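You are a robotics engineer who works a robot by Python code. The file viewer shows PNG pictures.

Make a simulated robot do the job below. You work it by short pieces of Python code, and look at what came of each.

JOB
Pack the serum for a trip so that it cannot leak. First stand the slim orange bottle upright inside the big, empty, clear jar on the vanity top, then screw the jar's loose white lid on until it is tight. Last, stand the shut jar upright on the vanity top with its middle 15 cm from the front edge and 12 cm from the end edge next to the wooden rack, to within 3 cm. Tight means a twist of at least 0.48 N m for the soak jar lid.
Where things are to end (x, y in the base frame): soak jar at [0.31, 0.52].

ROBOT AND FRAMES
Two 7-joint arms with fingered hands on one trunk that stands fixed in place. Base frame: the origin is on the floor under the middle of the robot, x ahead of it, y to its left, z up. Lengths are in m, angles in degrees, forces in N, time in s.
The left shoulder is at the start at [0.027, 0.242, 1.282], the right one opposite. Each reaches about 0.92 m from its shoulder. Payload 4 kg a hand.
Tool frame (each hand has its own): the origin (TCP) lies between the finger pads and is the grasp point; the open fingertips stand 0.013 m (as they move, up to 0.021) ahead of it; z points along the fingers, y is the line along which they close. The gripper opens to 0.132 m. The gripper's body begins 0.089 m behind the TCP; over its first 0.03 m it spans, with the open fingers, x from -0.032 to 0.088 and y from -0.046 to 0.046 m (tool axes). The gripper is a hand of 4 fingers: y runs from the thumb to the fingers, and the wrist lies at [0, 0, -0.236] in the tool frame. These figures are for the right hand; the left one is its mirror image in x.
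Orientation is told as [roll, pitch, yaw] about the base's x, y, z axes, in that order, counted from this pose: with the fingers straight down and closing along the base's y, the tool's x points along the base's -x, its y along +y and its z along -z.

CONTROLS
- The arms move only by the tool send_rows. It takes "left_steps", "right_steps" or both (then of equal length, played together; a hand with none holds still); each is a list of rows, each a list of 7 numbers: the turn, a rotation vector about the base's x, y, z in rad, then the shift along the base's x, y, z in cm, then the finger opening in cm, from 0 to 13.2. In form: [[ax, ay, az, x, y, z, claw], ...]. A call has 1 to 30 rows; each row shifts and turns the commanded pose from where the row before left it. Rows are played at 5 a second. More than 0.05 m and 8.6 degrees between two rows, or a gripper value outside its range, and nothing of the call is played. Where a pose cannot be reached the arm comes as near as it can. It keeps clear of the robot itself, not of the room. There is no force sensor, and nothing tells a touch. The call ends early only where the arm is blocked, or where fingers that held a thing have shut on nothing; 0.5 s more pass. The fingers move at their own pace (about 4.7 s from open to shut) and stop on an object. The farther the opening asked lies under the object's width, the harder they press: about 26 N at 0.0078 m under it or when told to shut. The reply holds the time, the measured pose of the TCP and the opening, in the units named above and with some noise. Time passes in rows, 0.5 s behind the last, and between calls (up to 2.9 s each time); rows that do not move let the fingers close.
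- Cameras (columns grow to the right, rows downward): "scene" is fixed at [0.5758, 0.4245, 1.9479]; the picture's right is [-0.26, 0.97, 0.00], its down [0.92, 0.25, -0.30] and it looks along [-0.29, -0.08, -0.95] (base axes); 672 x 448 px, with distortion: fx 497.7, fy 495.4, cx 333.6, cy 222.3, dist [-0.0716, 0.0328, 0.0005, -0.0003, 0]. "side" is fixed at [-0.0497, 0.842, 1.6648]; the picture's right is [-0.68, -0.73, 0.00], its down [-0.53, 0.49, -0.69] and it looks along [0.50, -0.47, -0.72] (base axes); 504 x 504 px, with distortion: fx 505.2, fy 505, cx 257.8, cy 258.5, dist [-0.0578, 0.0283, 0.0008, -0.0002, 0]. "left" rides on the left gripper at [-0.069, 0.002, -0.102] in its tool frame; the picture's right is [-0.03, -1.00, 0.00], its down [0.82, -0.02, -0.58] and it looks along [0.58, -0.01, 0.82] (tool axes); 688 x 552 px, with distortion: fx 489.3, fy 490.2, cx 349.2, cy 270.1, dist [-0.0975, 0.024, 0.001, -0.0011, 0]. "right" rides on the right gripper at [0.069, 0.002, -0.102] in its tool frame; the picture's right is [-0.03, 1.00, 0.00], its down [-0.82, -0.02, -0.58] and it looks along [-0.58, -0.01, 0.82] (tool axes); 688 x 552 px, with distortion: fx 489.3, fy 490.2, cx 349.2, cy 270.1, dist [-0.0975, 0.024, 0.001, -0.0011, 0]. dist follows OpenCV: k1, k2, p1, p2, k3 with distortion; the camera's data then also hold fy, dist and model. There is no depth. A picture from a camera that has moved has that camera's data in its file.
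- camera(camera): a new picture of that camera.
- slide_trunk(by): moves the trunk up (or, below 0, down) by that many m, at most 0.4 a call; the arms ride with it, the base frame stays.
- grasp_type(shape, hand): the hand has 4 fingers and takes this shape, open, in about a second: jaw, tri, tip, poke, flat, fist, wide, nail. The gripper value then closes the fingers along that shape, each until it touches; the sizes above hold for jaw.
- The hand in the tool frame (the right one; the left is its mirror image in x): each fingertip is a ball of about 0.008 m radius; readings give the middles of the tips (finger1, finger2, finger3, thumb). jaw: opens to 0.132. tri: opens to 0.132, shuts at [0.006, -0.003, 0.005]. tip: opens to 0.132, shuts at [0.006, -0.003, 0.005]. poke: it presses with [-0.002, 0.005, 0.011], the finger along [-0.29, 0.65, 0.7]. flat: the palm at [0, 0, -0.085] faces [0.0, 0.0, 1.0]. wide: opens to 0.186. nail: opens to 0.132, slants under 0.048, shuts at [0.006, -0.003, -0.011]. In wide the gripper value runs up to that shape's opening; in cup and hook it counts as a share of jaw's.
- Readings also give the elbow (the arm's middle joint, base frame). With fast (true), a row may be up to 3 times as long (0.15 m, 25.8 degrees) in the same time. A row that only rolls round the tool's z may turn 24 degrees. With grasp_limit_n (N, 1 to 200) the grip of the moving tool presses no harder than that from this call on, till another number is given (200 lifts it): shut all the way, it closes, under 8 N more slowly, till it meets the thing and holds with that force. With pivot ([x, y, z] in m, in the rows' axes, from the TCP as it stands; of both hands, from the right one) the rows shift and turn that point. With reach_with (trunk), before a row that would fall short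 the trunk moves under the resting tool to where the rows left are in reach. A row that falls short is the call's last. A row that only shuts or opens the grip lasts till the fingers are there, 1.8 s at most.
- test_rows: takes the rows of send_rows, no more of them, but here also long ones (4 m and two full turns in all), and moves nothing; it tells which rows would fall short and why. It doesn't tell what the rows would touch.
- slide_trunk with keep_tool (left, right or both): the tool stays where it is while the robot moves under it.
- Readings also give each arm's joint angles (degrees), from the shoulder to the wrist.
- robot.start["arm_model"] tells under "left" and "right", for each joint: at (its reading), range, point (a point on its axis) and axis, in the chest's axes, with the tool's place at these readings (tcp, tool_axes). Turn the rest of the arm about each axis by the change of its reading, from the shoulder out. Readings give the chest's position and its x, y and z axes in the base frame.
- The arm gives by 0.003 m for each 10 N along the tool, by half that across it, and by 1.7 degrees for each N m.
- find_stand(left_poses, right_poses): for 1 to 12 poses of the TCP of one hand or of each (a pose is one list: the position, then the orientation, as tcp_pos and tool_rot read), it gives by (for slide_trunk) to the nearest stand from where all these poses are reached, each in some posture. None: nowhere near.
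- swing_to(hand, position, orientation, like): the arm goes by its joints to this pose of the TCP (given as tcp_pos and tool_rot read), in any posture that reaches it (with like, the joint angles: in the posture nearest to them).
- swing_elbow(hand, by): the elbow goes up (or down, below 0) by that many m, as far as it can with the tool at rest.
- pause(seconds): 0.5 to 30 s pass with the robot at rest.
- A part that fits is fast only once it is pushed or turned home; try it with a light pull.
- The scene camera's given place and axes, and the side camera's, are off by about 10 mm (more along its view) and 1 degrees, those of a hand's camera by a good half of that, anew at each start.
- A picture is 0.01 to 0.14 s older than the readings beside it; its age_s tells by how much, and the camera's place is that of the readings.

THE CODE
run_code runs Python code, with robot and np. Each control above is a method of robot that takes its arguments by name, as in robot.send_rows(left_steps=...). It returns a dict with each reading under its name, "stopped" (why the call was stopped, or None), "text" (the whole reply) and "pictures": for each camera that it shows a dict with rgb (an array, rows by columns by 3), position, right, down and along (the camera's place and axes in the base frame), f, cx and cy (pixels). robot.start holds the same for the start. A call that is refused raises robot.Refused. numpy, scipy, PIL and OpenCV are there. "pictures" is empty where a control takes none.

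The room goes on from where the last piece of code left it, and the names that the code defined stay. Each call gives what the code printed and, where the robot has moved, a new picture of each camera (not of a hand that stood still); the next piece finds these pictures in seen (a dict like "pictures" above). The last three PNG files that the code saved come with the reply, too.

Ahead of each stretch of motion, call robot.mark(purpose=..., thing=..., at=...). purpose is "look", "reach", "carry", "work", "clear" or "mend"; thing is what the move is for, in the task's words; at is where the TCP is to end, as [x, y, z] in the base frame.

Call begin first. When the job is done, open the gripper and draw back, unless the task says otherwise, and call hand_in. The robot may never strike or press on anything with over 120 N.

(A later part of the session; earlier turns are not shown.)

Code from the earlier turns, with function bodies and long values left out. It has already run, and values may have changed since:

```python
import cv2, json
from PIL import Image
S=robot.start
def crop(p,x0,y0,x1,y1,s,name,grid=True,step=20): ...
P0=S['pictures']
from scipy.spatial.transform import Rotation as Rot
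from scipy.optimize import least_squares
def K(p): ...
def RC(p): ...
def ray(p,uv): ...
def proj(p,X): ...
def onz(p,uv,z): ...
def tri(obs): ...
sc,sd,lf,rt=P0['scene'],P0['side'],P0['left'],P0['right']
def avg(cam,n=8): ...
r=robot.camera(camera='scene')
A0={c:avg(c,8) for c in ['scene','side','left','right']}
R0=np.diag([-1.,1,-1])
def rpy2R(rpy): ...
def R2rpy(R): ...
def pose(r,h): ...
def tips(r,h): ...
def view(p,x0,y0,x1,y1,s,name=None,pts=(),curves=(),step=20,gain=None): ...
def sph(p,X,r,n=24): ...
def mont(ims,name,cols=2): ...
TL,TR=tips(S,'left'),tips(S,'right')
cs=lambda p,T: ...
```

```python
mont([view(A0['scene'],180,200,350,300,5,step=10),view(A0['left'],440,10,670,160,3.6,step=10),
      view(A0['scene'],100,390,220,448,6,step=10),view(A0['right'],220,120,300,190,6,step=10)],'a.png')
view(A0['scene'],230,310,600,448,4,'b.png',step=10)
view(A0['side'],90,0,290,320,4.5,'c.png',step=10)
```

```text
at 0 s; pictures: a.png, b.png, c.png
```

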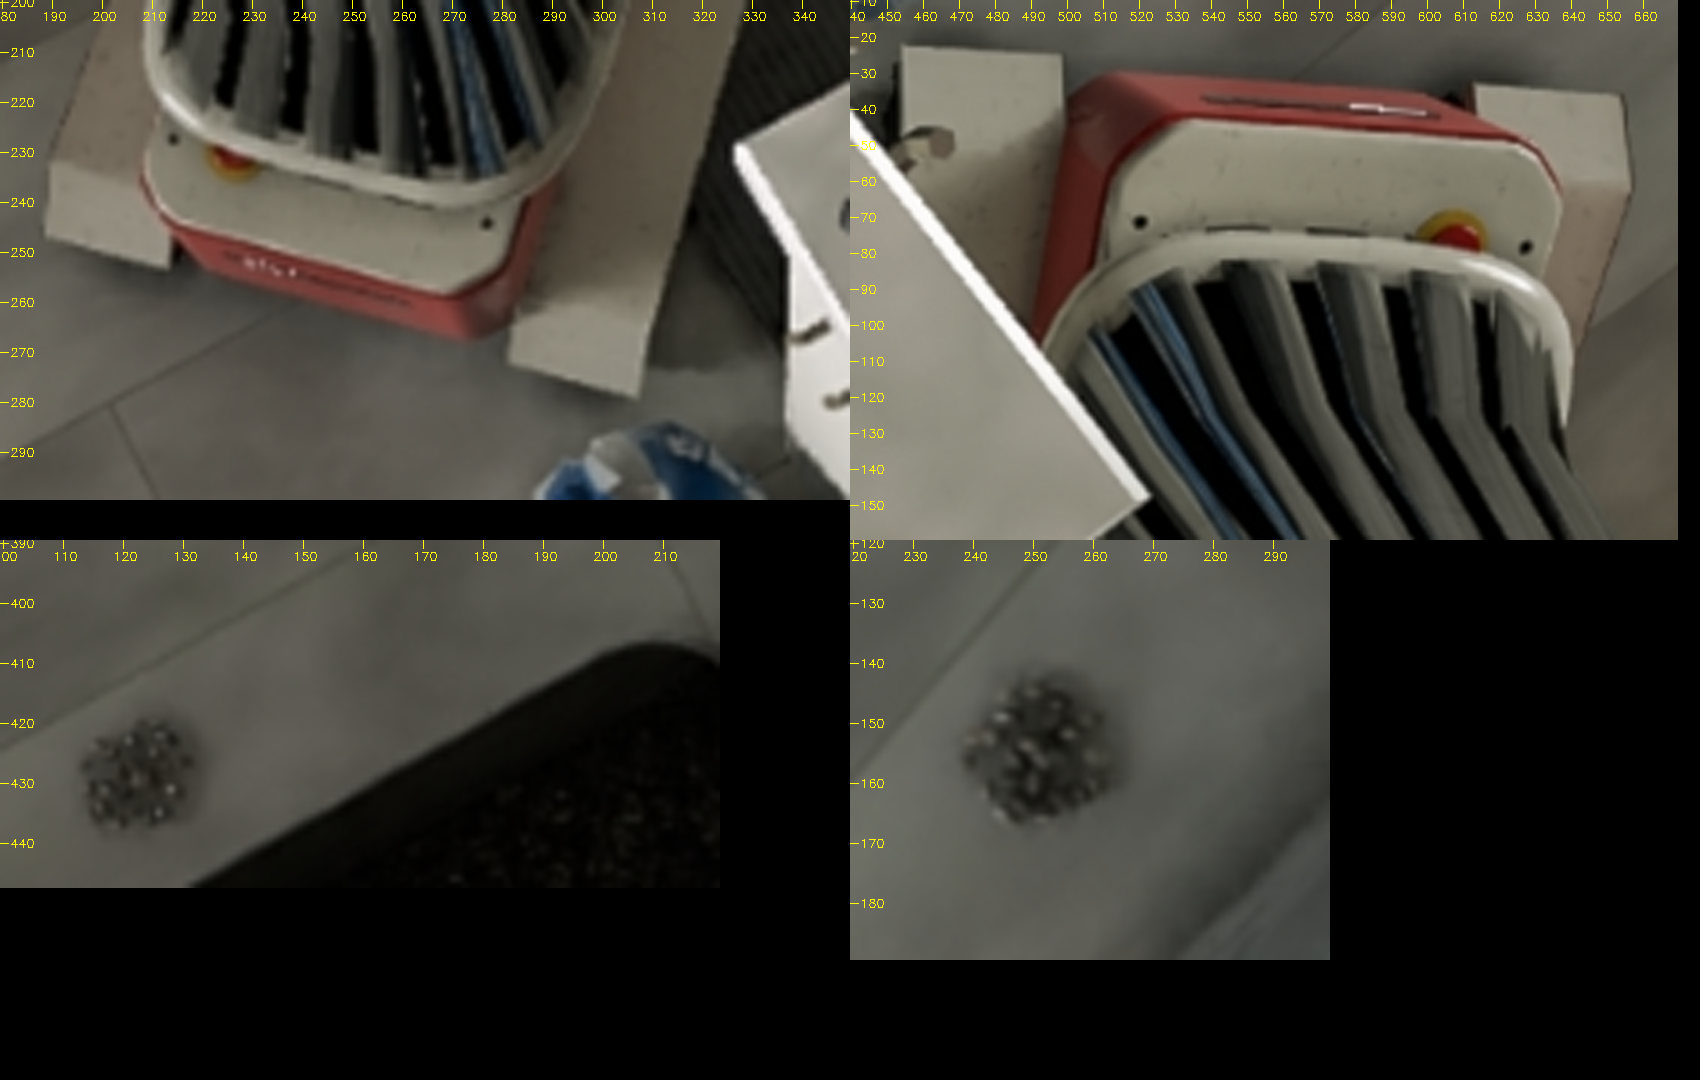

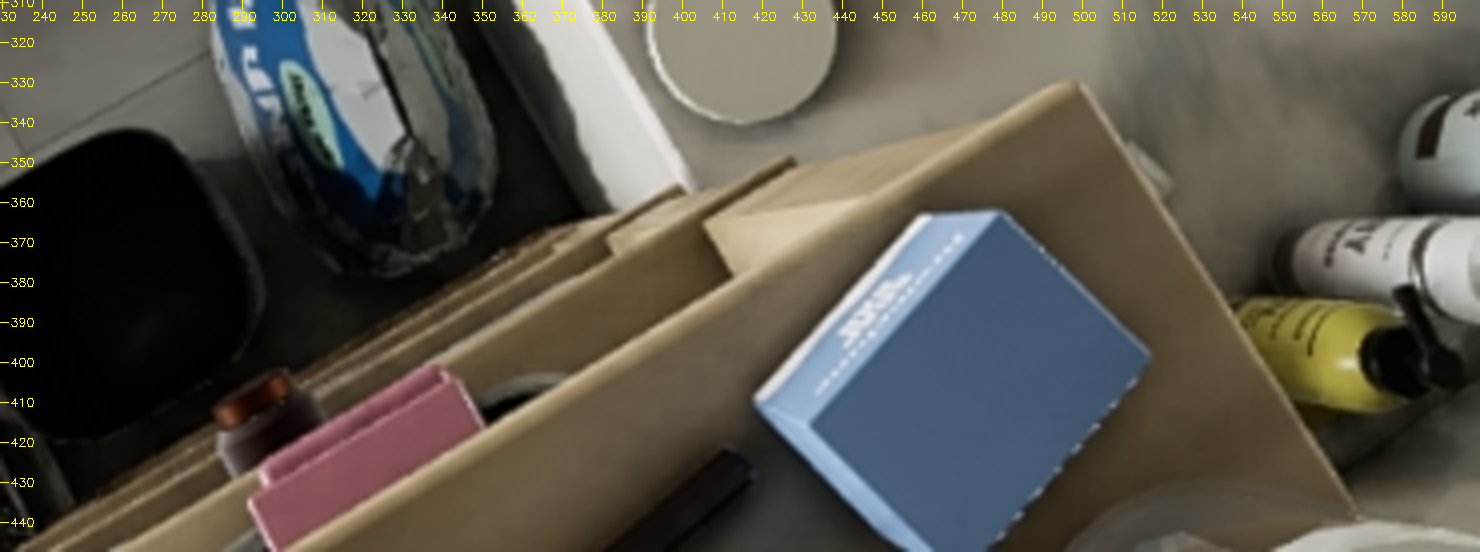

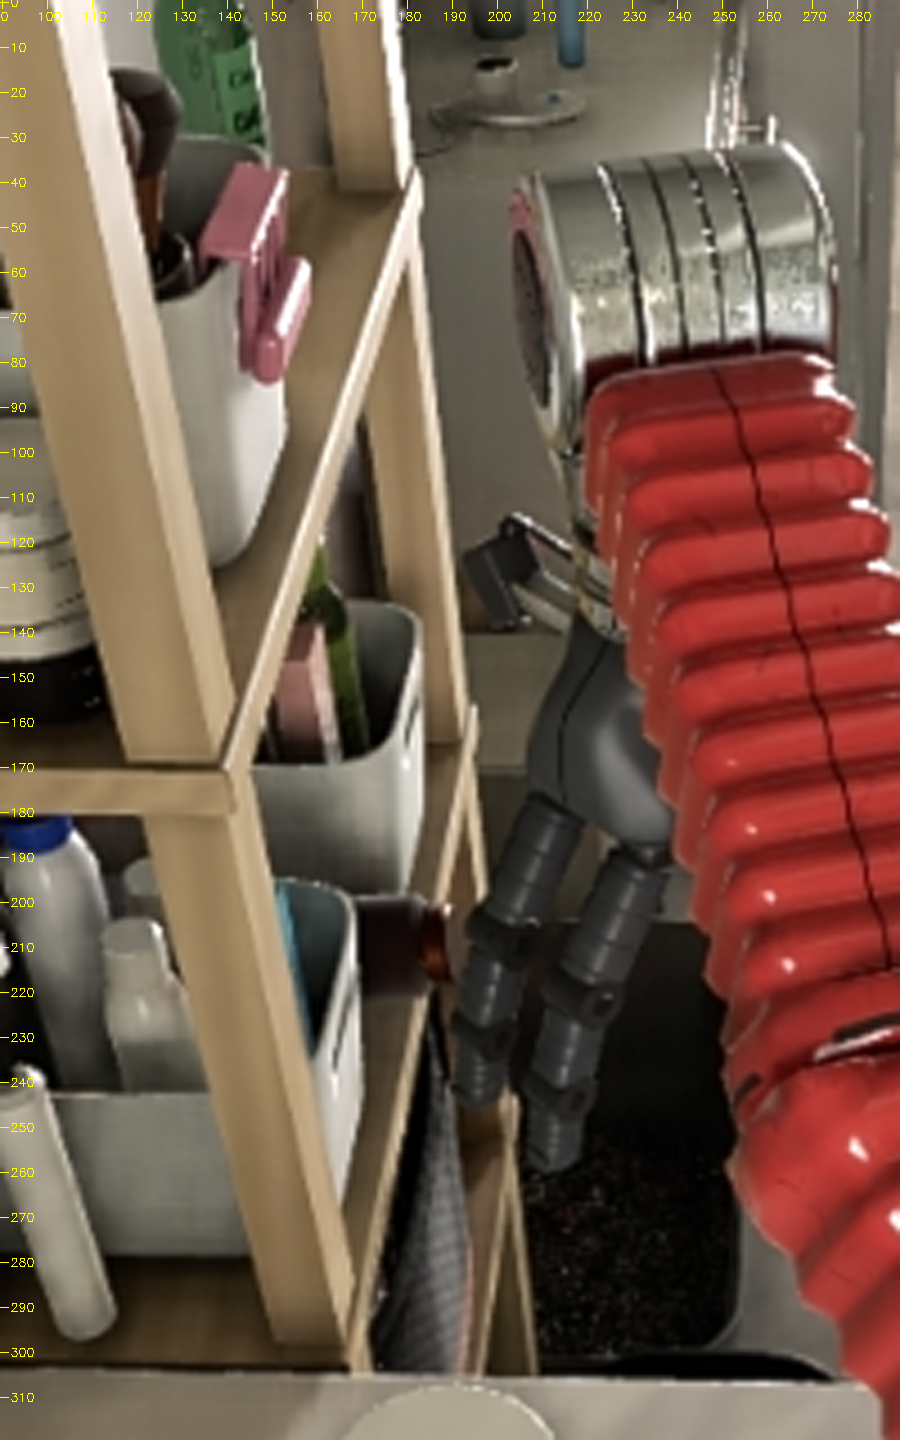

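```python
CAMS=['scene','side','left','right']
def corr(p,c):
    q=dict(p); R=RC(p); q['position']=np.array(p['position'])+c[3:]@R
    R2=Rot.from_rotvec(c[:3]).as_matrix().T@R
    q['right'],q['down'],q['along']=R2; return q
known=[] # (cam, pic, X, uv, sigma)
for i,uv in enumerate([(443,266.3),(447.5,244.3),(358.7,221.0),(352.8,242.5)]): known.append(('scene',A0['scene'],TL[i],uv,0.8))
for i,uv in enumerate([(139.0,279.3),(130.9,301.3)]): known.append(('scene',A0['scene'],TR[i],uv,0.8))
for i,uv in enumerate([(195.0,240.0),(212.3,253.3)]): known.append(('side',A0['side'],TL[i],uv,0.8))
for i,uv in enumerate([(329.7,96.1),(316.3,90.0),(360.3,67.7),(373.8,73.2)]): known.append(('side',A0['side'],TR[i],uv,0.8))
for i,uv in enumerate([(69,190),(104.5,300.5),(591.5,312),(633,204.5)]): known.append(('left',A0['left'],TL[i],uv,3))
for i,uv in enumerate([(693,181),(643.5,303.5),(100.5,312.5),(51.5,189)]): known.append(('right',A0['right'],TR[i],uv,3))
o=lambda c,uv:(c,A0[c],uv)
free={'cap':[o('scene',(466.7,232)),o('side',(225.5,367)),o('left',(144.3,253))],
 'lid':[o('scene',(414.8,316.3)),o('side',(188.3,328.5))],
 'jar':[o('scene',(511,272.5)),o('side',(147.5,384))],
 'corner':[o('scene',(327.0,228.5)),o('left',(522,148))],
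 'o+':[o('scene',(307.2,279.3)),o('left',(454,22.3))],'o-':[o('scene',(188.3,246.5)),o('left',(654.3,36))],
 'i+':[o('scene',(281,271.8)),o('left',(498.5,24.8))],'i-':[o('scene',(213.2,253.3)),o('left',(613,32.8))],
 's+':[o('scene',(277,244.2)),o('left',(520.3,71.3))],'s-':[o('scene',(214.2,227.2)),o('left',(627.3,78.3))],
 'r1':[o('scene',(426.5,348.7)),o('side',(139.5,170.5))],'r2':[o('scene',(399,355.8)),o('side',(167,299.5))],
 'r3':[o('side',(194.7,156.5)),o('right',(534,351))],
 'lit':[o('scene',(122.2,428.5)),o('right',(250.8,154.5))]}
lines={'front':[o('scene',(664.5,46.3)),o('scene',(545,110.5)),o('side',(333,396)),o('side',(341.2,502)),o('left',(130,446.5))],
       'end':[o('side',(60,302.8)),o('side',(280,306.8)),o('scene',(402.0,357)),o('left',(405,0))]}
def bundle(known,free,lines,extra=None,verbose=True):
    names=list(free); x0=np.r_[np.zeros(24),np.concatenate([tri([(p,uv) for c,p,uv in free[n]])[0] for n in names]),0.82]
    def f(x,show=False):
        C={c:x[6*i:6*i+6] for i,c in enumerate(CAMS)}; X={n:x[24+3*i:27+3*i] for i,n in enumerate(names)}; th=x[-1]
        r=[]; cache={}
        def cp(c,p):
            if id(p) not in cache: cache[id(p)]=corr(p,C[c])
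            return cache[id(p)]
        for c in CAMS:
            k=1 if c in('scene','side') else 0.6
            r+=list(C[c]/(k*np.array([.0175,.0175,.0175,.01,.01,.02])))
        for c,p,Xk,uv,s in known:
            e=proj(cp(c,p),Xk)-uv; r+=list(e/s)
            if show: print('k',c,np.round(e,1),end='; ')
        for n in names:
            es=[proj(cp(c,p),X[n])-uv for c,p,uv in free[n]]
            r+=list(np.ravel(es)/0.7)
            if show: print('\n',n,X[n],np.round(np.ravel(es),1),end='')
        for a in 'ois': r+=list((X[a+'+']-X[a+'-']*[1,-1,1])/0.001)
        r+=[(X['lit'][2]-0.003)/0.003]+list((X['r1']-X['r2'])[:2]/0.001)+[(X['r2'][2]-X['r3'][2])/0.005]
        for n,nv in(('front',[np.cos(th),np.sin(th)]),('end',[np.sin(th),-np.cos(th)])):
            for c,p,uv in lines[n]:
                e=(onz(cp(c,p),uv,X['corner'][2])-X['corner'])[:2]@nv; r.append(e/0.002)
                if show: print('\n',n,c,round(e,4),end='')
        if extra: r+=list(extra(X,C))
        if show: return C,X,th
        return np.array(r)
    s=least_squares(f,x0,loss='soft_l1',f_scale=2,x_scale=0.01)
    C,X,th=f(s.x,True); print('\nth',np.degrees(th))
    for c in CAMS: print(c,np.degrees(C[c][:3]),C[c][3:])
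    return C,X,th
CC,X,th=bundle(known,free,lines)
```

```text
k scene [ 0.2 -0.3]; k scene [-0.3  0.8]; k scene [0.2 0.6]; k scene [ 0.5 -0.2]; k scene [0.  0.2]; k scene [-0.2 -0.7]; k side [1.  0.3]; k side [ 0.2 -0.4]; k side [-0.5 -0.5]; k side [-0.1 -0.7]; k side [ 0.1 -0.4]; k side [-0.3 -0.3]; k left [-1.2  0.6]; k left [ 0.1 -1.4]; k left [ 0.3 -0.9]; k left [-0.7  1. ]; k right [-0.7 -1.4]; k right [ 0.  -3.3]; k right [ 0.3 -0.8]; k right [-0.3  3.1]; 
 cap [0.2613 0.6068 1.0288] [-0.1  0.3 -0.3  0.1  0.1  0.1]
 lid [0.4279 0.5598 0.9114] [-0.2 -0.2 -0.2  0. ]
 jar [0.3174 0.7058 1.0271] [ 0.6  0.5  0.6 -0.1]
 corner [0.289  0.3321 0.8991] [-0.1 -0.4  0.1 -0.1]
 o+ [0.2823 0.2385 0.0978] [-0.4 -0.3 -0.2 -0.2]
 o- [ 0.2824 -0.2385  0.0978] [-0.   0.   0.   0.1]
 i+ [0.2819 0.1361 0.0976] [-0.1  0.1 -0.   0. ]
 i- [ 0.282  -0.1361  0.0976] [-0.   0.   0.   0.1]
 s+ [0.214  0.1177 0.2472] [ 0.1 -0.  -0.  -0. ]
 s- [ 0.214  -0.1177  0.2472] [0.3 0.1 0.1 0. ]
 r1 [0.5135 0.5478 1.2193] [-0.4  0.   0.  -0.1]
 r2 [0.5137 0.5472 0.907 ] [-0.2 -0.4 -0.8  0.6]
 r3 [0.8562 0.1997 0.8982] [1.1 1.  0.2 0.6]
 lit [ 0.9937 -0.2734  0.0036] [ 0.1  0.5 -0.2 -0.3]
 front scene 0.001
 front scene 0.0003
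 front side -0.0015
 front side -0.0014
 front left -0.0001
 end side -0.0015
 end side 0.0023
 end scene 0.001
 end left -0.0009
th 44.847461658215906
scene [-0.5941 -0.2788 -0.2918] [ 0.0052  0.0021 -0.0038]
side [-0.1432  0.5427  0.3252] [ 0.0021 -0.004  -0.0159]
left [ 0.2301  0.3894 -0.0226] [-0.002   0.001  -0.0081]
right [-0.6577  0.0325 -0.0777] [-0.0064 -0.0023  0.0082]
at 0 s; pictures: none, as the robot has not moved
```

```python
def cc(pics): return {c:corr(p,CC[c]) for c,p in pics.items()}
B0=cc(A0)
def circ(c,r,n=60):
    t=np.linspace(0,2*np.pi,n,endpoint=False); return np.array(c)+r*np.c_[np.cos(t),np.sin(t),0*t]
def cv(p,L,n=50): return [proj(p,circ(c,r,n)) for c,r in L]
L=[([.3174,.7058,1.027],.049),([.3174,.7058,.898],.051),([.4279,.5598,.9114],.049),([.2613,.6068,1.0288],.012),([.2613,.6068,.898],.016)]
view(B0['scene'],380,215,550,350,8,'a.png',curves=cv(B0['scene'],L,30),step=10,gain=(60,200))
view(B0['side'],100,295,260,470,7,'b.png',curves=cv(B0['side'],L,30),step=10,gain=(60,200))
view(B0['left'],0,0,300,280,4,'c.png',curves=cv(B0['left'],L,30),gain=(60,200))
```

```text
at 0 s; pictures: a.png, b.png, c.png
```

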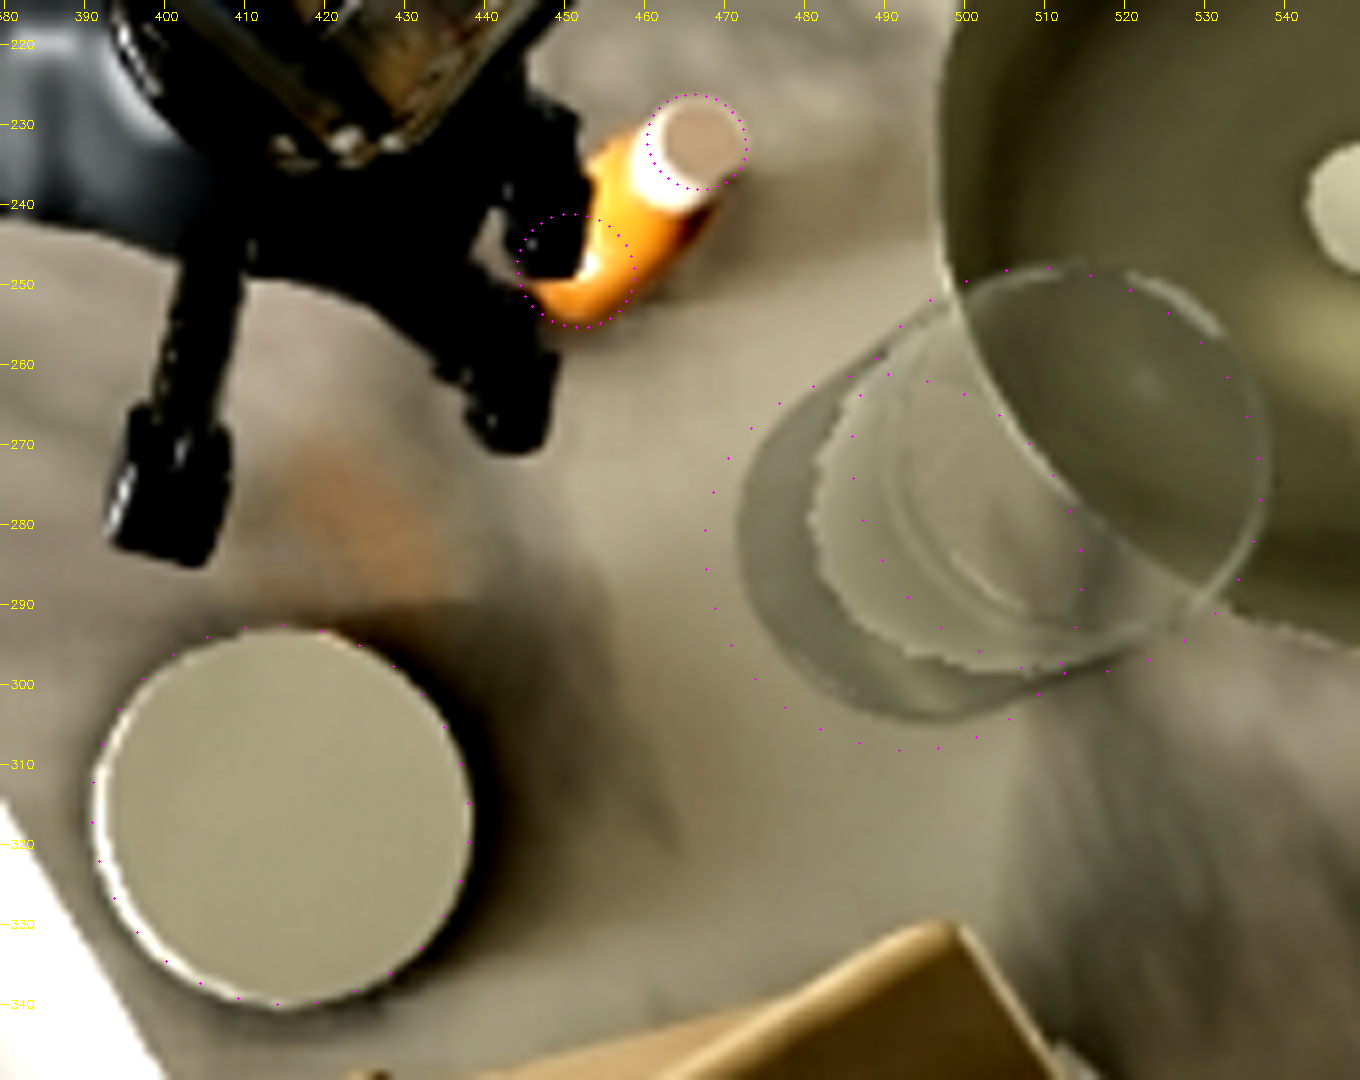

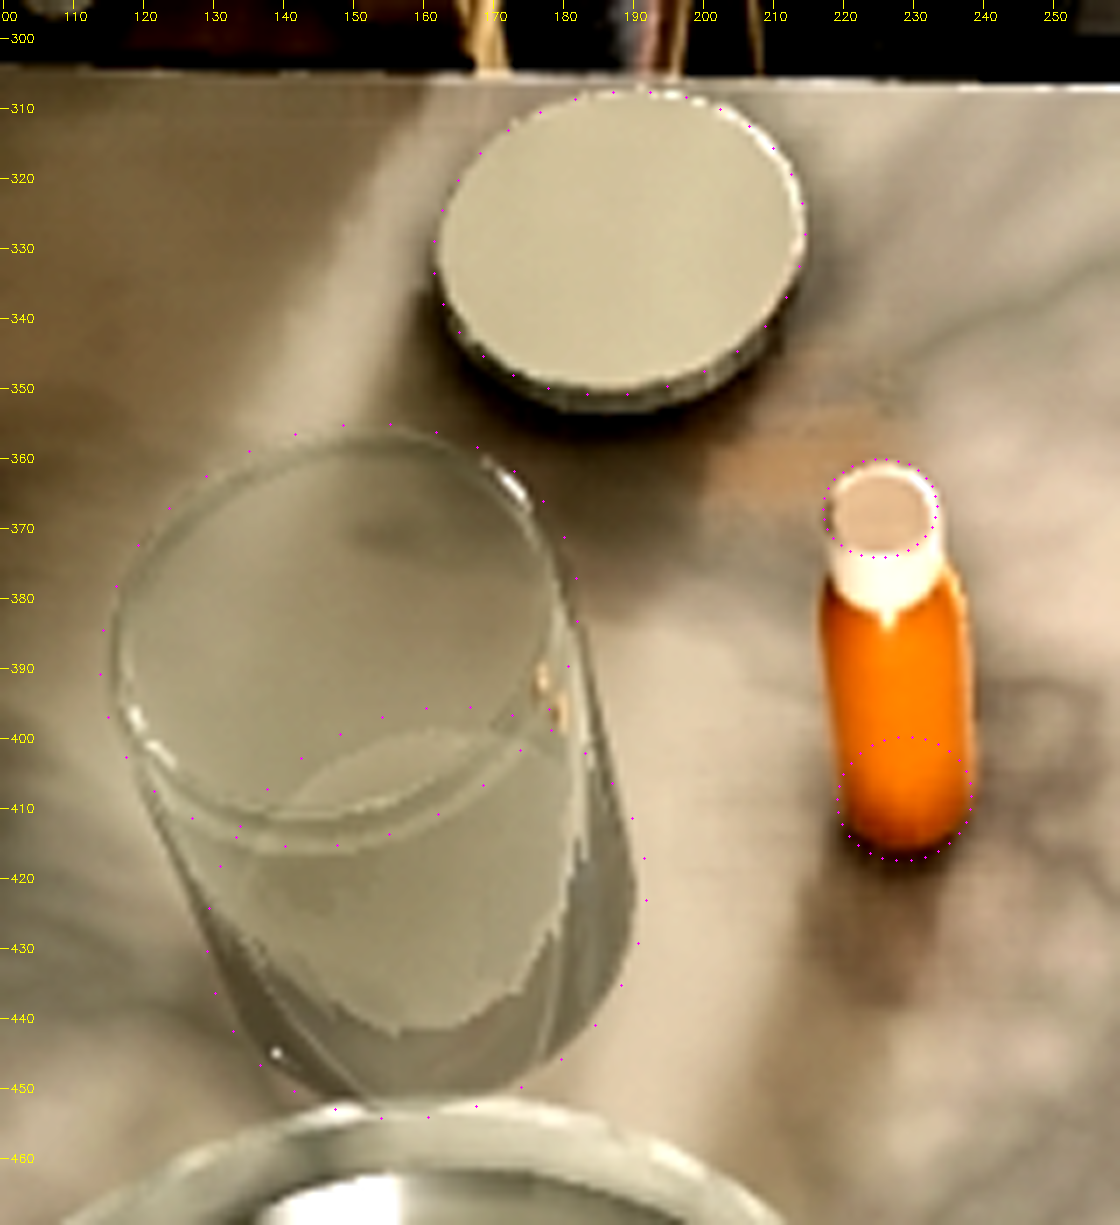

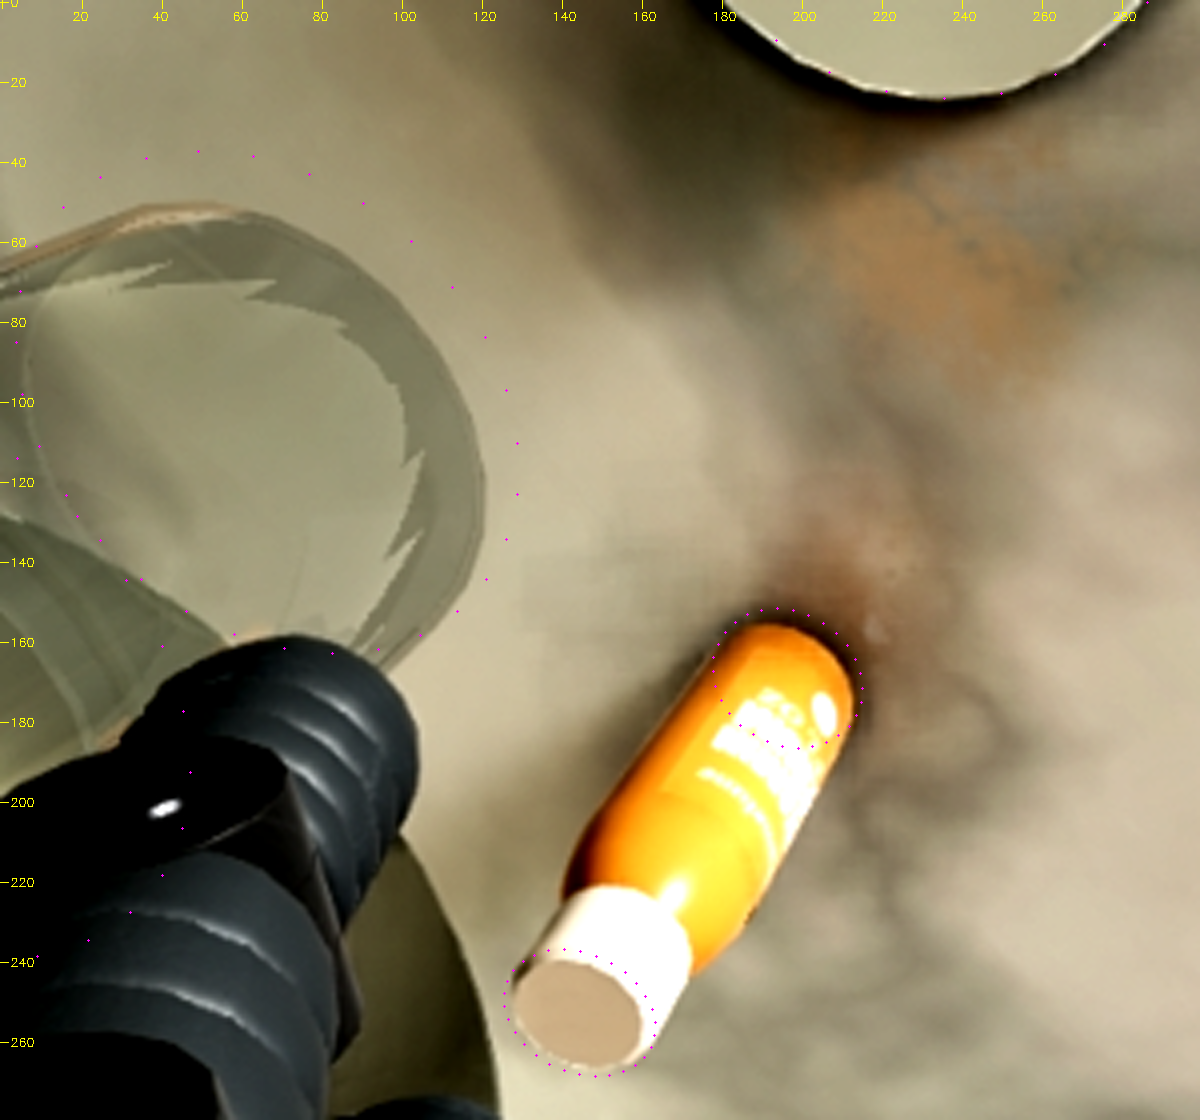

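```python
U=lambda pts,x0,y0,s:(np.array(pts,float)+.5)/s-.5+[x0,y0]
def fitc(obs,x0,fix={}):
    idx=[i for i in range(4) if i not in fix]
    def full(y):
        x=np.array(x0,float); x[idx]=y
        for i,v in fix.items(): x[i]=v
        return x
    def f(y):
        x=full(y); return np.concatenate([np.linalg.norm(onz(p,uv,x[2])[:,:2]-x[:2],axis=1)-x[3] for p,uv in obs])
    s=least_squares(f,np.array(x0,float)[idx],loss='soft_l1',f_scale=0.001); return full(s.x),np.round(s.fun*1000,1)
us=lambda P:(B0['scene'],U(P,380,215,8)); ud=lambda P:(B0['side'],U(P,100,295,7)); ul=lambda P:(B0['left'],U(P,0,0,4))
print('rim',fitc([us([(1090,256),(1160,277),(1225,325),(1262,400),(1272,465),(1258,545),(1210,608),(1140,638),(1080,636),(1010,615),(950,565),(1010,268)]),
  ud([(380,430),(460,443),(525,485),(562,570),(440,785),(330,822),(230,815),(160,772),(112,670),(135,570),(200,490),(290,443)])],[.317,.706,1.03,.046]))
print('base',fitc([us([(738,540),(760,630),(830,695),(930,722),(765,440)]),ud([(636,890),(615,985),(545,1065)]),ul([(200,202),(330,240),(430,340),(485,490),(460,600)])],[.317,.706,.9,.046]))
lt=fitc([us([(92,815),(283,627),(473,815),(283,1008),(148,682),(418,950)]),ud([(436,245),(640,88),(806,225),(605,392)]),ul([(728,5),(830,72),(940,99),(1060,72),(1135,5)])],[.428,.56,.91,.049]);print('lid',lt)
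print('lidbot',fitc([ud([(605,414),(500,388),(720,385)])],lt[0],{0:lt[0][0],1:lt[0][1],3:lt[0][3]}))
print('bowl',fitc([(B0['scene'],np.array([(497,230),(510,268),(545,294),(580,297),(666,215),(600,153),(540,166),(510,196.)])),(B0['side'],np.array([(77,502),(110,467),(160,451.5),(210,469),(240,502.)]))],[.2,.86,1.0,.15]))
print('bottle base',fitc([ul([(790,624),(835,655),(853,700)]),ud([(897,850),(860,835),(940,835)]),us([(570,321)])],[.2613,.6068,.9,.016],{0:.2613,1:.6068,3:.0158}))
print('cap lower',fitc([ul([(610,885),(665,905),(691,955)]),ud([(885,612)])],[.2613,.6068,1.0,.0115],{0:.2613,1:.6068,3:.0115}))
```

```text
rim (array([0.3128, 0.7076, 1.038 , 0.0456]), array([ 0.2,  0.6,  1.2, -0.4, -0.5,  0.7,  1.7,  1.5,  0.4,  0.3, -0.8, -1.2, -0.6,  0.7,  1.4,  0.5, -1. , -0.8,  0.1, -0. , -0.2, -0.9, -0.9, -1. ]))
base (array([0.3129, 0.7083, 0.9041, 0.0481]), array([-1.1,  0.8,  0.1,  0. , -1.2,  0.4,  0.4, -0.4, -0.5,  0.6, -0.2,  0. ,  0.6]))
lid (array([0.4282, 0.5601, 0.9127, 0.049 ]), array([ 0.3, -0.4,  0.6,  0.7, -1.1, -0.4, -1.2,  0.1,  0.8, -0. ,  0.4, -0.2,  0.2,  0.4, -0.7]))
lidbot (array([0.4282, 0.5601, 0.9018, 0.049 ]), array([-0.5,  0.3,  0.2]))
bowl (array([0.1369, 0.8828, 0.9139, 0.1866]), array([ 13.8,  16.6,   0.3, -24.9,   4. ,   0. , -20.1,  -9.3, -27.9,  -1.1,  13.7,   9.1,  -0.6]))
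bottle base (array([0.2613, 0.6068, 0.9042, 0.0158]), array([-0.1, -0.5, -0.3,  0.6,  0.1, -0.2,  0.4]))
cap lower (array([0.2613, 0.6068, 1.0069, 0.0115]), array([-0.4, -0.2, -0.1,  0.8]))
at 0 s; pictures: none, as the robot has not moved
```

```python
eu=np.array([np.cos(th),np.sin(th)]); ev=np.array([-np.sin(th),np.cos(th)])
obs=[(B0['scene'],np.array([(497,230),(506,266),(520,282),(545,294),(580,297),(666,215),(600,153),(540,166),(510,196.)])),(B0['side'],np.array([(77,502),(110,467),(160,451.5),(210,469),(240,502.)]))]
def f(x):
    r=[]
    for p,uv in obs:
        d=onz(p,uv,x[2])[:,:2]-x[:2]; r+=list((np.hypot(d@eu/x[3],d@ev/x[4])-1)*x[3])
    return r
s=least_squares(f,[.2,.86,1.0,.14,.16]);print(s.x,np.round(s.fun*1000,1)); print('jar-bowl along',(s.x[:2]-[.3128,.7078])@ev-s.x[4],(s.x[:2]-[.3128,.7078])@eu)
AM=S['arm_model']
def fk(h,q,r=S):
    m=AM[h]; R=np.eye(3);t=np.zeros(3);pts=[]
    for i in range(7):
        a=np.array(m['axis'][i]);a/=np.linalg.norm(a);p=np.array(m['point'][i]);pts.append(R@p+t)
        Ri=Rot.from_rotvec(a*np.radians(q[i]-m['at'][i])).as_matrix()
        t=t+R@(p-Ri@p);R=R@Ri
    Cx=np.array(r['chest axes']).T;c=np.array(r['chest position'])
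    return c+Cx@(R@m['tcp']+t),Cx@R@np.array(m['tool_axes']).T,c+np.array(pts)@Cx.T
print(fk('left',S['left_joint angles']));print(fk('right',S['right_joint angles']))
def ik(h,p,R,q0,r=S):
    lo,hi=np.array(AM[h]['range']).T;q0=np.clip(q0,lo+.01,hi-.01)
    def f(q):
        P,Q,_=fk(h,q,r);return np.r_[(P-p)*1000,Rot.from_matrix(Q@R.T).as_rotvec()*300,(q-q0)*0.02]
    s=least_squares(f,q0,bounds=(lo,hi));return s.x,np.linalg.norm(s.fun[:6])
q=np.array(S['left_joint angles'])
for p,y in [((.26,.607,1.02),45),((.27,.62,1.18),60),((.313,.708,1.18),90),((.313,.708,1.02),90),((.30,.45,1.02),135),((.428,.56,.915),180),((.30,.45,1.04),200),((.30,.45,1.04),50),((.30,.45,1.04),-100)]:
    q,e=ik('left',np.array(p),rpy2R([0,0,y]),q);print(p,y,np.round(q),round(e,2),fk('left',q)[2][3])
def sideR(az,pitch,up=1):
    a,b=np.radians([az,pitch]);z=np.array([np.cos(a)*np.cos(b),np.sin(a)*np.cos(b),-np.sin(b)])
    x=np.array([0,0,1.])*up;x=x-z*(x@z);x/=np.linalg.norm(x);return np.c_[x,np.cross(z,x),z]
from scipy.spatial.transform import Slerp
for up in(1,-1):
  for az in (80,95):
    q=np.array(S['right_joint angles']);p0,Ra=pose(S,'right');Rb=sideR(az,0,up);sl=Slerp([0,1],Rot.from_matrix([Ra,Rb]))
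    for t in np.linspace(0,1,8)[1:]: q,e=ik('right',p0+(np.array([.29,.32,.96])-p0)*t,sl(t).as_matrix(),q)
    for p in[(.29,.32,.96),(.30,.45,.96),(.31,.52,.96)]:
        q,e=ik('right',np.array(p),Rb,q);print(up,az,p,np.round(q),round(e,2),fk('right',q)[2][3])
    print(robot.find_stand(right_poses=[[*p,*R2rpy(Rb)] for p in[(.29,.32,.96),(.30,.45,.96),(.31,.52,.96)]],left_poses=[[.3,.45,1.04,0,0,0],[.428,.56,.915,0,0,180],[.3,.45,1.1,0,0,180]])['text'])
```

```text
[0.1242 0.8783 0.9042 0.1546 0.2107] [-0.6 -0.7  0.5  0.1  0.8  1.  -1.6  1.2 -2.2 -3.   2.  -0.4 -0.4  3.3]
jar-bowl along 0.04316238338026371 -0.013441704885251735
(array([0.3568, 0.4789, 1.1814]), array([[-1.0001,  0.0009,  0.0004],
       [ 0.0008,  1.    , -0.0003],
       [-0.0004, -0.0003, -1.0001]]), array([[0.0259, 0.1697, 1.2831],
       [0.0259, 0.2417, 1.2831],
       [0.035 , 0.3472, 1.2765],
       [0.0841, 0.5918, 1.2747],
       [0.1802, 0.5745, 1.3227],
       [0.3566, 0.4789, 1.4177],
       [0.3567, 0.4789, 1.3627]]))
(array([0.5422, 0.0132, 1.1733]), array([[-1.0001,  0.0012, -0.0001],
       [ 0.0012,  1.    ,  0.0004],
       [ 0.0001,  0.0004, -1.0001]]), array([[ 0.0258, -0.1711,  1.2831],
       [ 0.0258, -0.2431,  1.2831],
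       [ 0.1315, -0.2501,  1.2769],
       [ 0.3807, -0.2395,  1.2771],
       [ 0.4515, -0.1661,  1.3151],
       [ 0.5422,  0.0131,  1.4096],
       [ 0.5423,  0.0131,  1.3546]]))
(0.26, 0.607, 1.02) 45 [ 53. 112. -69. 111. -82.  71. -44.] 0.01 [-0.0504  0.5801  1.3583]
(0.27, 0.62, 1.18) 60 [ 51. 113. -43. 104. -73.  95. -33.] 0.01 [-0.0524  0.5746  1.3783]
(0.313, 0.708, 1.18) 90 [ 47.  98. -31.  79. -87. 106. -16.] 0.01 [0.0191 0.5939 1.3264]
(0.313, 0.708, 1.02) 90 [ 41. 101. -54.  84. -80.  77. -15.] 0.01 [0.0139 0.5938 1.3266]
(0.3, 0.45, 1.02) 135 [ 42. 101. -51. 130. -90.  78.  77.] 0.02 [0.0139 0.5937 1.327 ]
(0.428, 0.56, 0.915) 180 [ 44.  77. -54.  89. -99.  79.  99.] 0.01 [0.108  0.5811 1.2196]
(0.3, 0.45, 1.04) 200 [ 48. 101. -53. 130. -88.  81. 142.] 0.01 [0.0093 0.5938 1.3245]
(0.3, 0.45, 1.04) 50 [ 49. 100. -53. 130. -88.  82.  -8.] 0.02 [0.0093 0.594  1.3235]
(0.3, 0.45, 1.04) -100 [  50.  100.  -54.  130.  -88.   82. -158.] 0.02 [0.0091 0.5941 1.3227]
1 80 (0.29, 0.32, 0.96) [  2.  -8. -52.  93.  69. -30.  19.] 0.0 [ 0.0483 -0.1709  0.9363]
1 80 (0.3, 0.45, 0.96) [ 35. -18. -87.  64.  70.   6.  52.] 0.05 [ 0.2057 -0.102   1.0116]
1 80 (0.31, 0.52, 0.96) [ 39. -23. -90.  59.  80.   7.  48.] 46.77 [ 0.2163 -0.0765  1.0343]
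solution.py:74: UserWarning: Gimbal lock detected. Setting third angle to zero since it is not possible to uniquely determine all angles.
by: None
1 95 (0.29, 0.32, 0.96) [ 10.  -9. -48.  86.  82. -46.  11.] 0.0 [ 0.0962 -0.163   0.9446]
1 95 (0.3, 0.45, 0.96) [ 29. -23. -67.  54. 114. -29.  -8.] 0.06 [ 0.1834 -0.0788  1.0108]
1 95 (0.31, 0.52, 0.96) [ 44. -23. -89.  54. 164. -14. -32.] 54.1 [ 0.2386 -0.0766  1.053 ]
by: None
-1 80 (0.29, 0.32, 0.96) [ 29.   4. -82.  93. -17.  -4. -46.] 0.0 [ 0.1939 -0.2357  0.9706]
-1 80 (0.3, 0.45, 0.96) [  46.  -19. -101.   64.  -85.  -17.   45.] 0.09 [ 0.2486 -0.0984  1.0478]
-1 80 (0.31, 0.52, 0.96) [  39.  -23.  -90.   59. -100.   -7.   48.] 46.75 [ 0.2164 -0.0765  1.0343]
by: None
-1 95 (0.29, 0.32, 0.96) [ 49.   3. -98.  86.  22.  12. -65.] 0.0 [ 0.2863 -0.2318  1.0423]
-1 95 (0.3, 0.45, 0.96) [  51.  -21. -101.   54.   23.   20.  -59.] 0.01 [ 0.265  -0.0887  1.0712]
-1 95 (0.31, 0.52, 0.96) [ 45. -23. -90.  54. -13.  14. -34.] 54.08 [ 0.2401 -0.0765  1.0544]
by: None
at 0 s; pictures: scene, side
```

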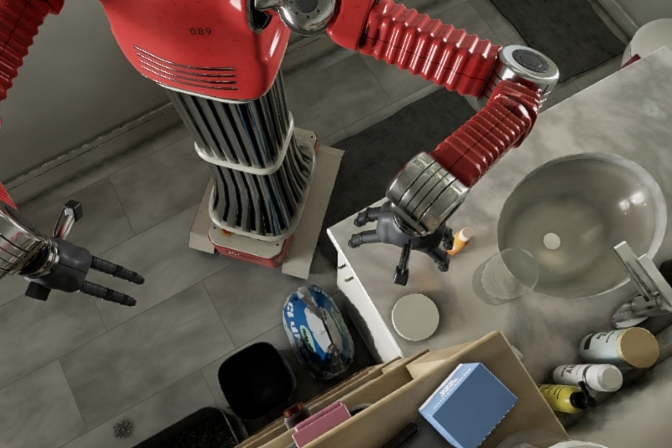

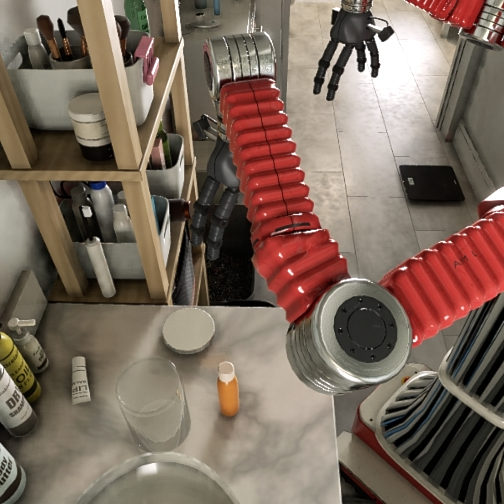

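```python
import warnings; warnings.filterwarnings('ignore')
obs.append((B0['left'],np.array([(101,210),(113,232),(121,254),(124,272.)])))
s=least_squares(f,[.2,.86,1.0,.14,.16]);print(s.x,np.round(s.fun*1000,1)); print('jar-bowl along',(s.x[:2]-[.3128,.7078])@ev-s.x[4])
for z in (.9,.93,.96,1.0,1.03):
    print(z,[np.round(((onz(p,uv,z)[:,:2]-[.3128,.7078])@ev).min(),3) for p,uv in obs])
for up in(1,-1):
 for pitch in (0,15,30):
  for az in (75,90,105):
    print(up,pitch,az,[(y,robot.find_stand(right_poses=[[.29,y,.965,*R2rpy(sideR(az,pitch,up))]])['text']) for y in (.40,.42,.44,.46,.48)])
```

```text
[0.1236 0.8785 0.9021 0.1551 0.2118] [-1.5 -1.7 -0.4 -0.5  0.6  1.2 -1.7  0.8 -3.  -2.2  2.6 -0.2 -0.5  3.   0.2  0.8  1.4  1.2]
jar-bowl along 0.042641309625482265
0.9 [np.float64(0.046), np.float64(0.042), np.float64(0.059)]
0.93 [np.float64(0.034), np.float64(0.054), np.float64(0.035)]
0.96 [np.float64(0.021), np.float64(0.067), np.float64(0.012)]
1.0 [np.float64(0.005), np.float64(0.083), np.float64(-0.02)]
1.03 [np.float64(-0.007), np.float64(0.095), np.float64(-0.043)]
1 0 75 [(0.4, 'by: None'), (0.42, 'by: None'), (0.44, 'by: None'), (0.46, 'by: None'), (0.48, 'by: None')]
1 0 90 [(0.4, 'by: -0.1'), (0.42, 'by: -0.1'), (0.44, 'by: None'), (0.46, 'by: -0.5'), (0.48, 'by: None')]
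1 0 105 [(0.4, 'by: -0.2'), (0.42, 'by: -0.2'), (0.44, 'by: -0.3'), (0.46, 'by: None'), (0.48, 'by: None')]
1 15 75 [(0.4, 'by: None'), (0.42, 'by: -0.4'), (0.44, 'by: -0.4'), (0.46, 'by: None'), (0.48, 'by: None')]
1 15 90 [(0.4, 'by: -0.1'), (0.42, 'by: -0.2'), (0.44, 'by: -0.5'), (0.46, 'by: -0.5'), (0.48, 'by: None')]
1 15 105 [(0.4, 'by: -0.1'), (0.42, 'by: -0.3'), (0.44, 'by: -0.5'), (0.46, 'by: None'), (0.48, 'by: None')]
1 30 75 [(0.4, 'by: -0.1'), (0.42, 'by: -0.4'), (0.44, 'by: -0.4'), (0.46, 'by: None'), (0.48, 'by: None')]
1 30 90 [(0.4, 'by: -0.1'), (0.42, 'by: -0.2'), (0.44, 'by: -0.4'), (0.46, 'by: None'), (0.48, 'by: None')]
1 30 105 [(0.4, 'by: -0.2'), (0.42, 'by: None'), (0.44, 'by: None'), (0.46, 'by: None'), (0.48, 'by: None')]
-1 0 75 [(0.4, 'by: -0.1'), (0.42, 'by: -0.1'), (0.44, 'by: None'), (0.46, 'by: None'), (0.48, 'by: None')]
-1 0 90 [(0.4, 'by: -0.1'), (0.42, 'by: -0.1'), (0.44, 'by: -0.2'), (0.46, 'by: -0.2'), (0.48, 'by: None')]
-1 0 105 [(0.4, 'by: -0.2'), (0.42, 'by: -0.2'), (0.44, 'by: -0.3'), (0.46, 'by: -0.5'), (0.48, 'by: None')]
-1 15 75 [(0.4, 'by: 0.0'), (0.42, 'by: 0.0'), (0.44, 'by: -0.5'), (0.46, 'by: None'), (0.48, 'by: None')]
-1 15 90 [(0.4, 'by: -0.1'), (0.42, 'by: -0.1'), (0.44, 'by: -0.1'), (0.46, 'by: -0.4'), (0.48, 'by: None')]
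-1 15 105 [(0.4, 'by: -0.1'), (0.42, 'by: -0.2'), (0.44, 'by: -0.2'), (0.46, 'by: -0.2'), (0.48, 'by: None')]
-1 30 75 [(0.4, 'by: 0.0'), (0.42, 'by: -0.4'), (0.44, 'by: None'), (0.46, 'by: None'), (0.48, 'by: None')]
-1 30 90 [(0.4, 'by: 0.0'), (0.42, 'by: -0.1'), (0.44, 'by: None'), (0.46, 'by: None'), (0.48, 'by: None')]
-1 30 105 [(0.4, 'by: -0.1'), (0.42, 'by: -0.2'), (0.44, 'by: None'), (0.46, 'by: None'), (0.48, 'by: None')]
at 0 s; pictures: scene, side
```

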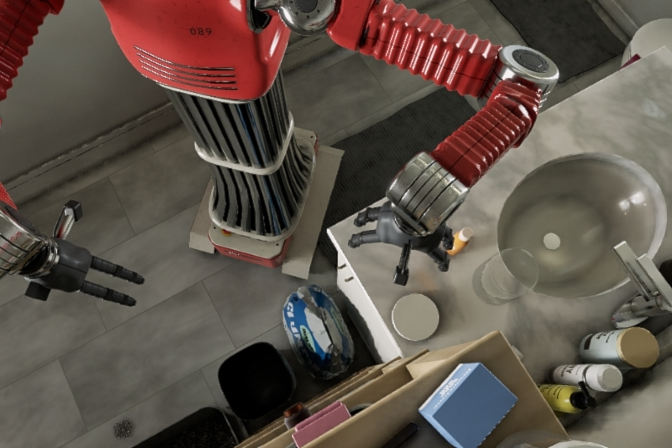

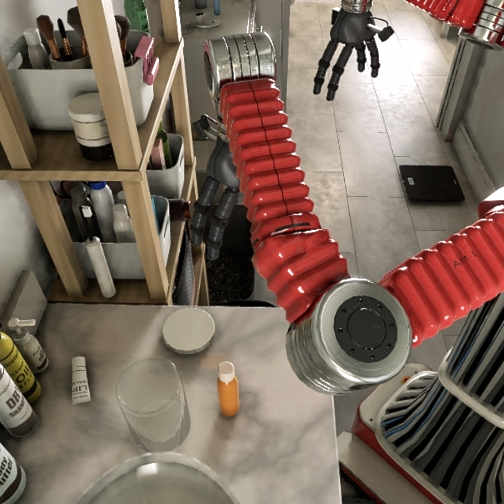

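```python
def mkrows(p0,R0_,wps):
    rows=[];p=np.array(p0,float);R=R0_
    for pp,RR,g in wps:
        rows.append([*Rot.from_matrix(RR@R.T).as_rotvec(),*((np.array(pp)-p)*100),g*100]);p=np.array(pp,float);R=RR
    return [[float(v) for v in r] for r in rows]
pR,RR0=pose(S,'right');pL,RL0=pose(S,'left')
for up,pitch,az,y,z in[(-1,15,80,.415,.975),(-1,20,80,.415,.975),(-1,20,85,.415,.975),(-1,25,85,.41,.975),(1,0,90,.415,.975),(1,10,85,.41,.975)]:
    Rb=sideR(az,pitch,up);P=np.array([.29,y,z])
    print(up,pitch,az,y,robot.test_rows(right_steps=mkrows(pR,RR0,[(P-Rb[:,2]*.12,Rb,.132),(P,Rb,.132)]))['text'])
LP=[[.29,.415,1.04,0,0,0],[.29,.415,1.04,0,0,-100],[.428,.56,.915,0,0,180],[.29,.415,1.08,0,0,180],[.31,.52,1.04,0,0,-90]]
for up,pitch,az in[(-1,15,80),(-1,15,85),(-1,15,90),(-1,20,85),(1,0,90),(1,15,90)]:
    print(up,pitch,az,robot.find_stand(right_poses=[[.29,.415,.975,*R2rpy(sideR(az,pitch,up))]],left_poses=LP)['text'])
Y=lambda y:rpy2R([0,0,y])
print(robot.test_rows(left_steps=mkrows(pL,RL0,[((.26,.607,1.08),Y(45),.06),((.26,.607,1.02),Y(45),.06),((.27,.62,1.185),Y(60),.02),((.313,.708,1.185),Y(90),.02),((.313,.708,1.02),Y(90),.02),((.29,.415,1.03),Y(135),.02),((.428,.56,.915),Y(180),.02),((.29,.415,1.06),Y(200),.02),((.29,.415,1.04),Y(50),.02),((.29,.415,1.04),Y(-100),.02)]))['text'])
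```

```text
-1 15 80 0.415 every row is in reach
right fingertips at the last pose, as now bent (base frame): [[0.216, 0.428, 0.957], [0.218, 0.437, 0.992], [0.364, 0.411, 0.992], [0.362, 0.402, 0.957]]
-1 20 80 0.415 every row is in reach
right fingertips at the last pose, as now bent (base frame): [[0.216, 0.426, 0.957], [0.218, 0.438, 0.991], [0.364, 0.412, 0.991], [0.362, 0.4, 0.957]]
-1 20 85 0.415 every row is in reach
right fingertips at the last pose, as now bent (base frame): [[0.215, 0.42, 0.957], [0.216, 0.432, 0.991], [0.364, 0.419, 0.991], [0.363, 0.407, 0.957]]
-1 25 85 0.41 every row is in reach
right fingertips at the last pose, as now bent (base frame): [[0.215, 0.413, 0.958], [0.217, 0.428, 0.99], [0.364, 0.415, 0.99], [0.363, 0.4, 0.957]]
1 0 90 0.415 right hand would fall short: row 2 (row 2: the arm would meet the robot's body; short by 0.011 m and 0.0 degrees; another posture of the arm reaches the last pose; with reach_with the robot looks for a place from which the rows are in reach)
right fingertips at the last pose, as now bent (base frame): [[0.363, 0.42, 0.994], [0.363, 0.42, 0.958], [0.215, 0.42, 0.958], [0.215, 0.42, 0.994]]
1 10 85 0.41 every row is in reach
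right fingertips at the last pose, as now bent (base frame): [[0.364, 0.411, 0.993], [0.363, 0.405, 0.957], [0.216, 0.418, 0.958], [0.216, 0.424, 0.993]]
-1 15 80 by: 0.0
-1 15 85 by: -0.1
-1 15 90 by: -0.1
-1 20 85 by: 0.0
1 0 90 by: -0.1
1 15 90 by: -0.2
every row is in reach
left fingertips at the last pose, as now bent (base frame): [[0.359, 0.385, 1.036], [0.365, 0.421, 1.036], [0.22, 0.447, 1.036], [0.213, 0.411, 1.036]]
at 0 s; pictures: scene, side
```

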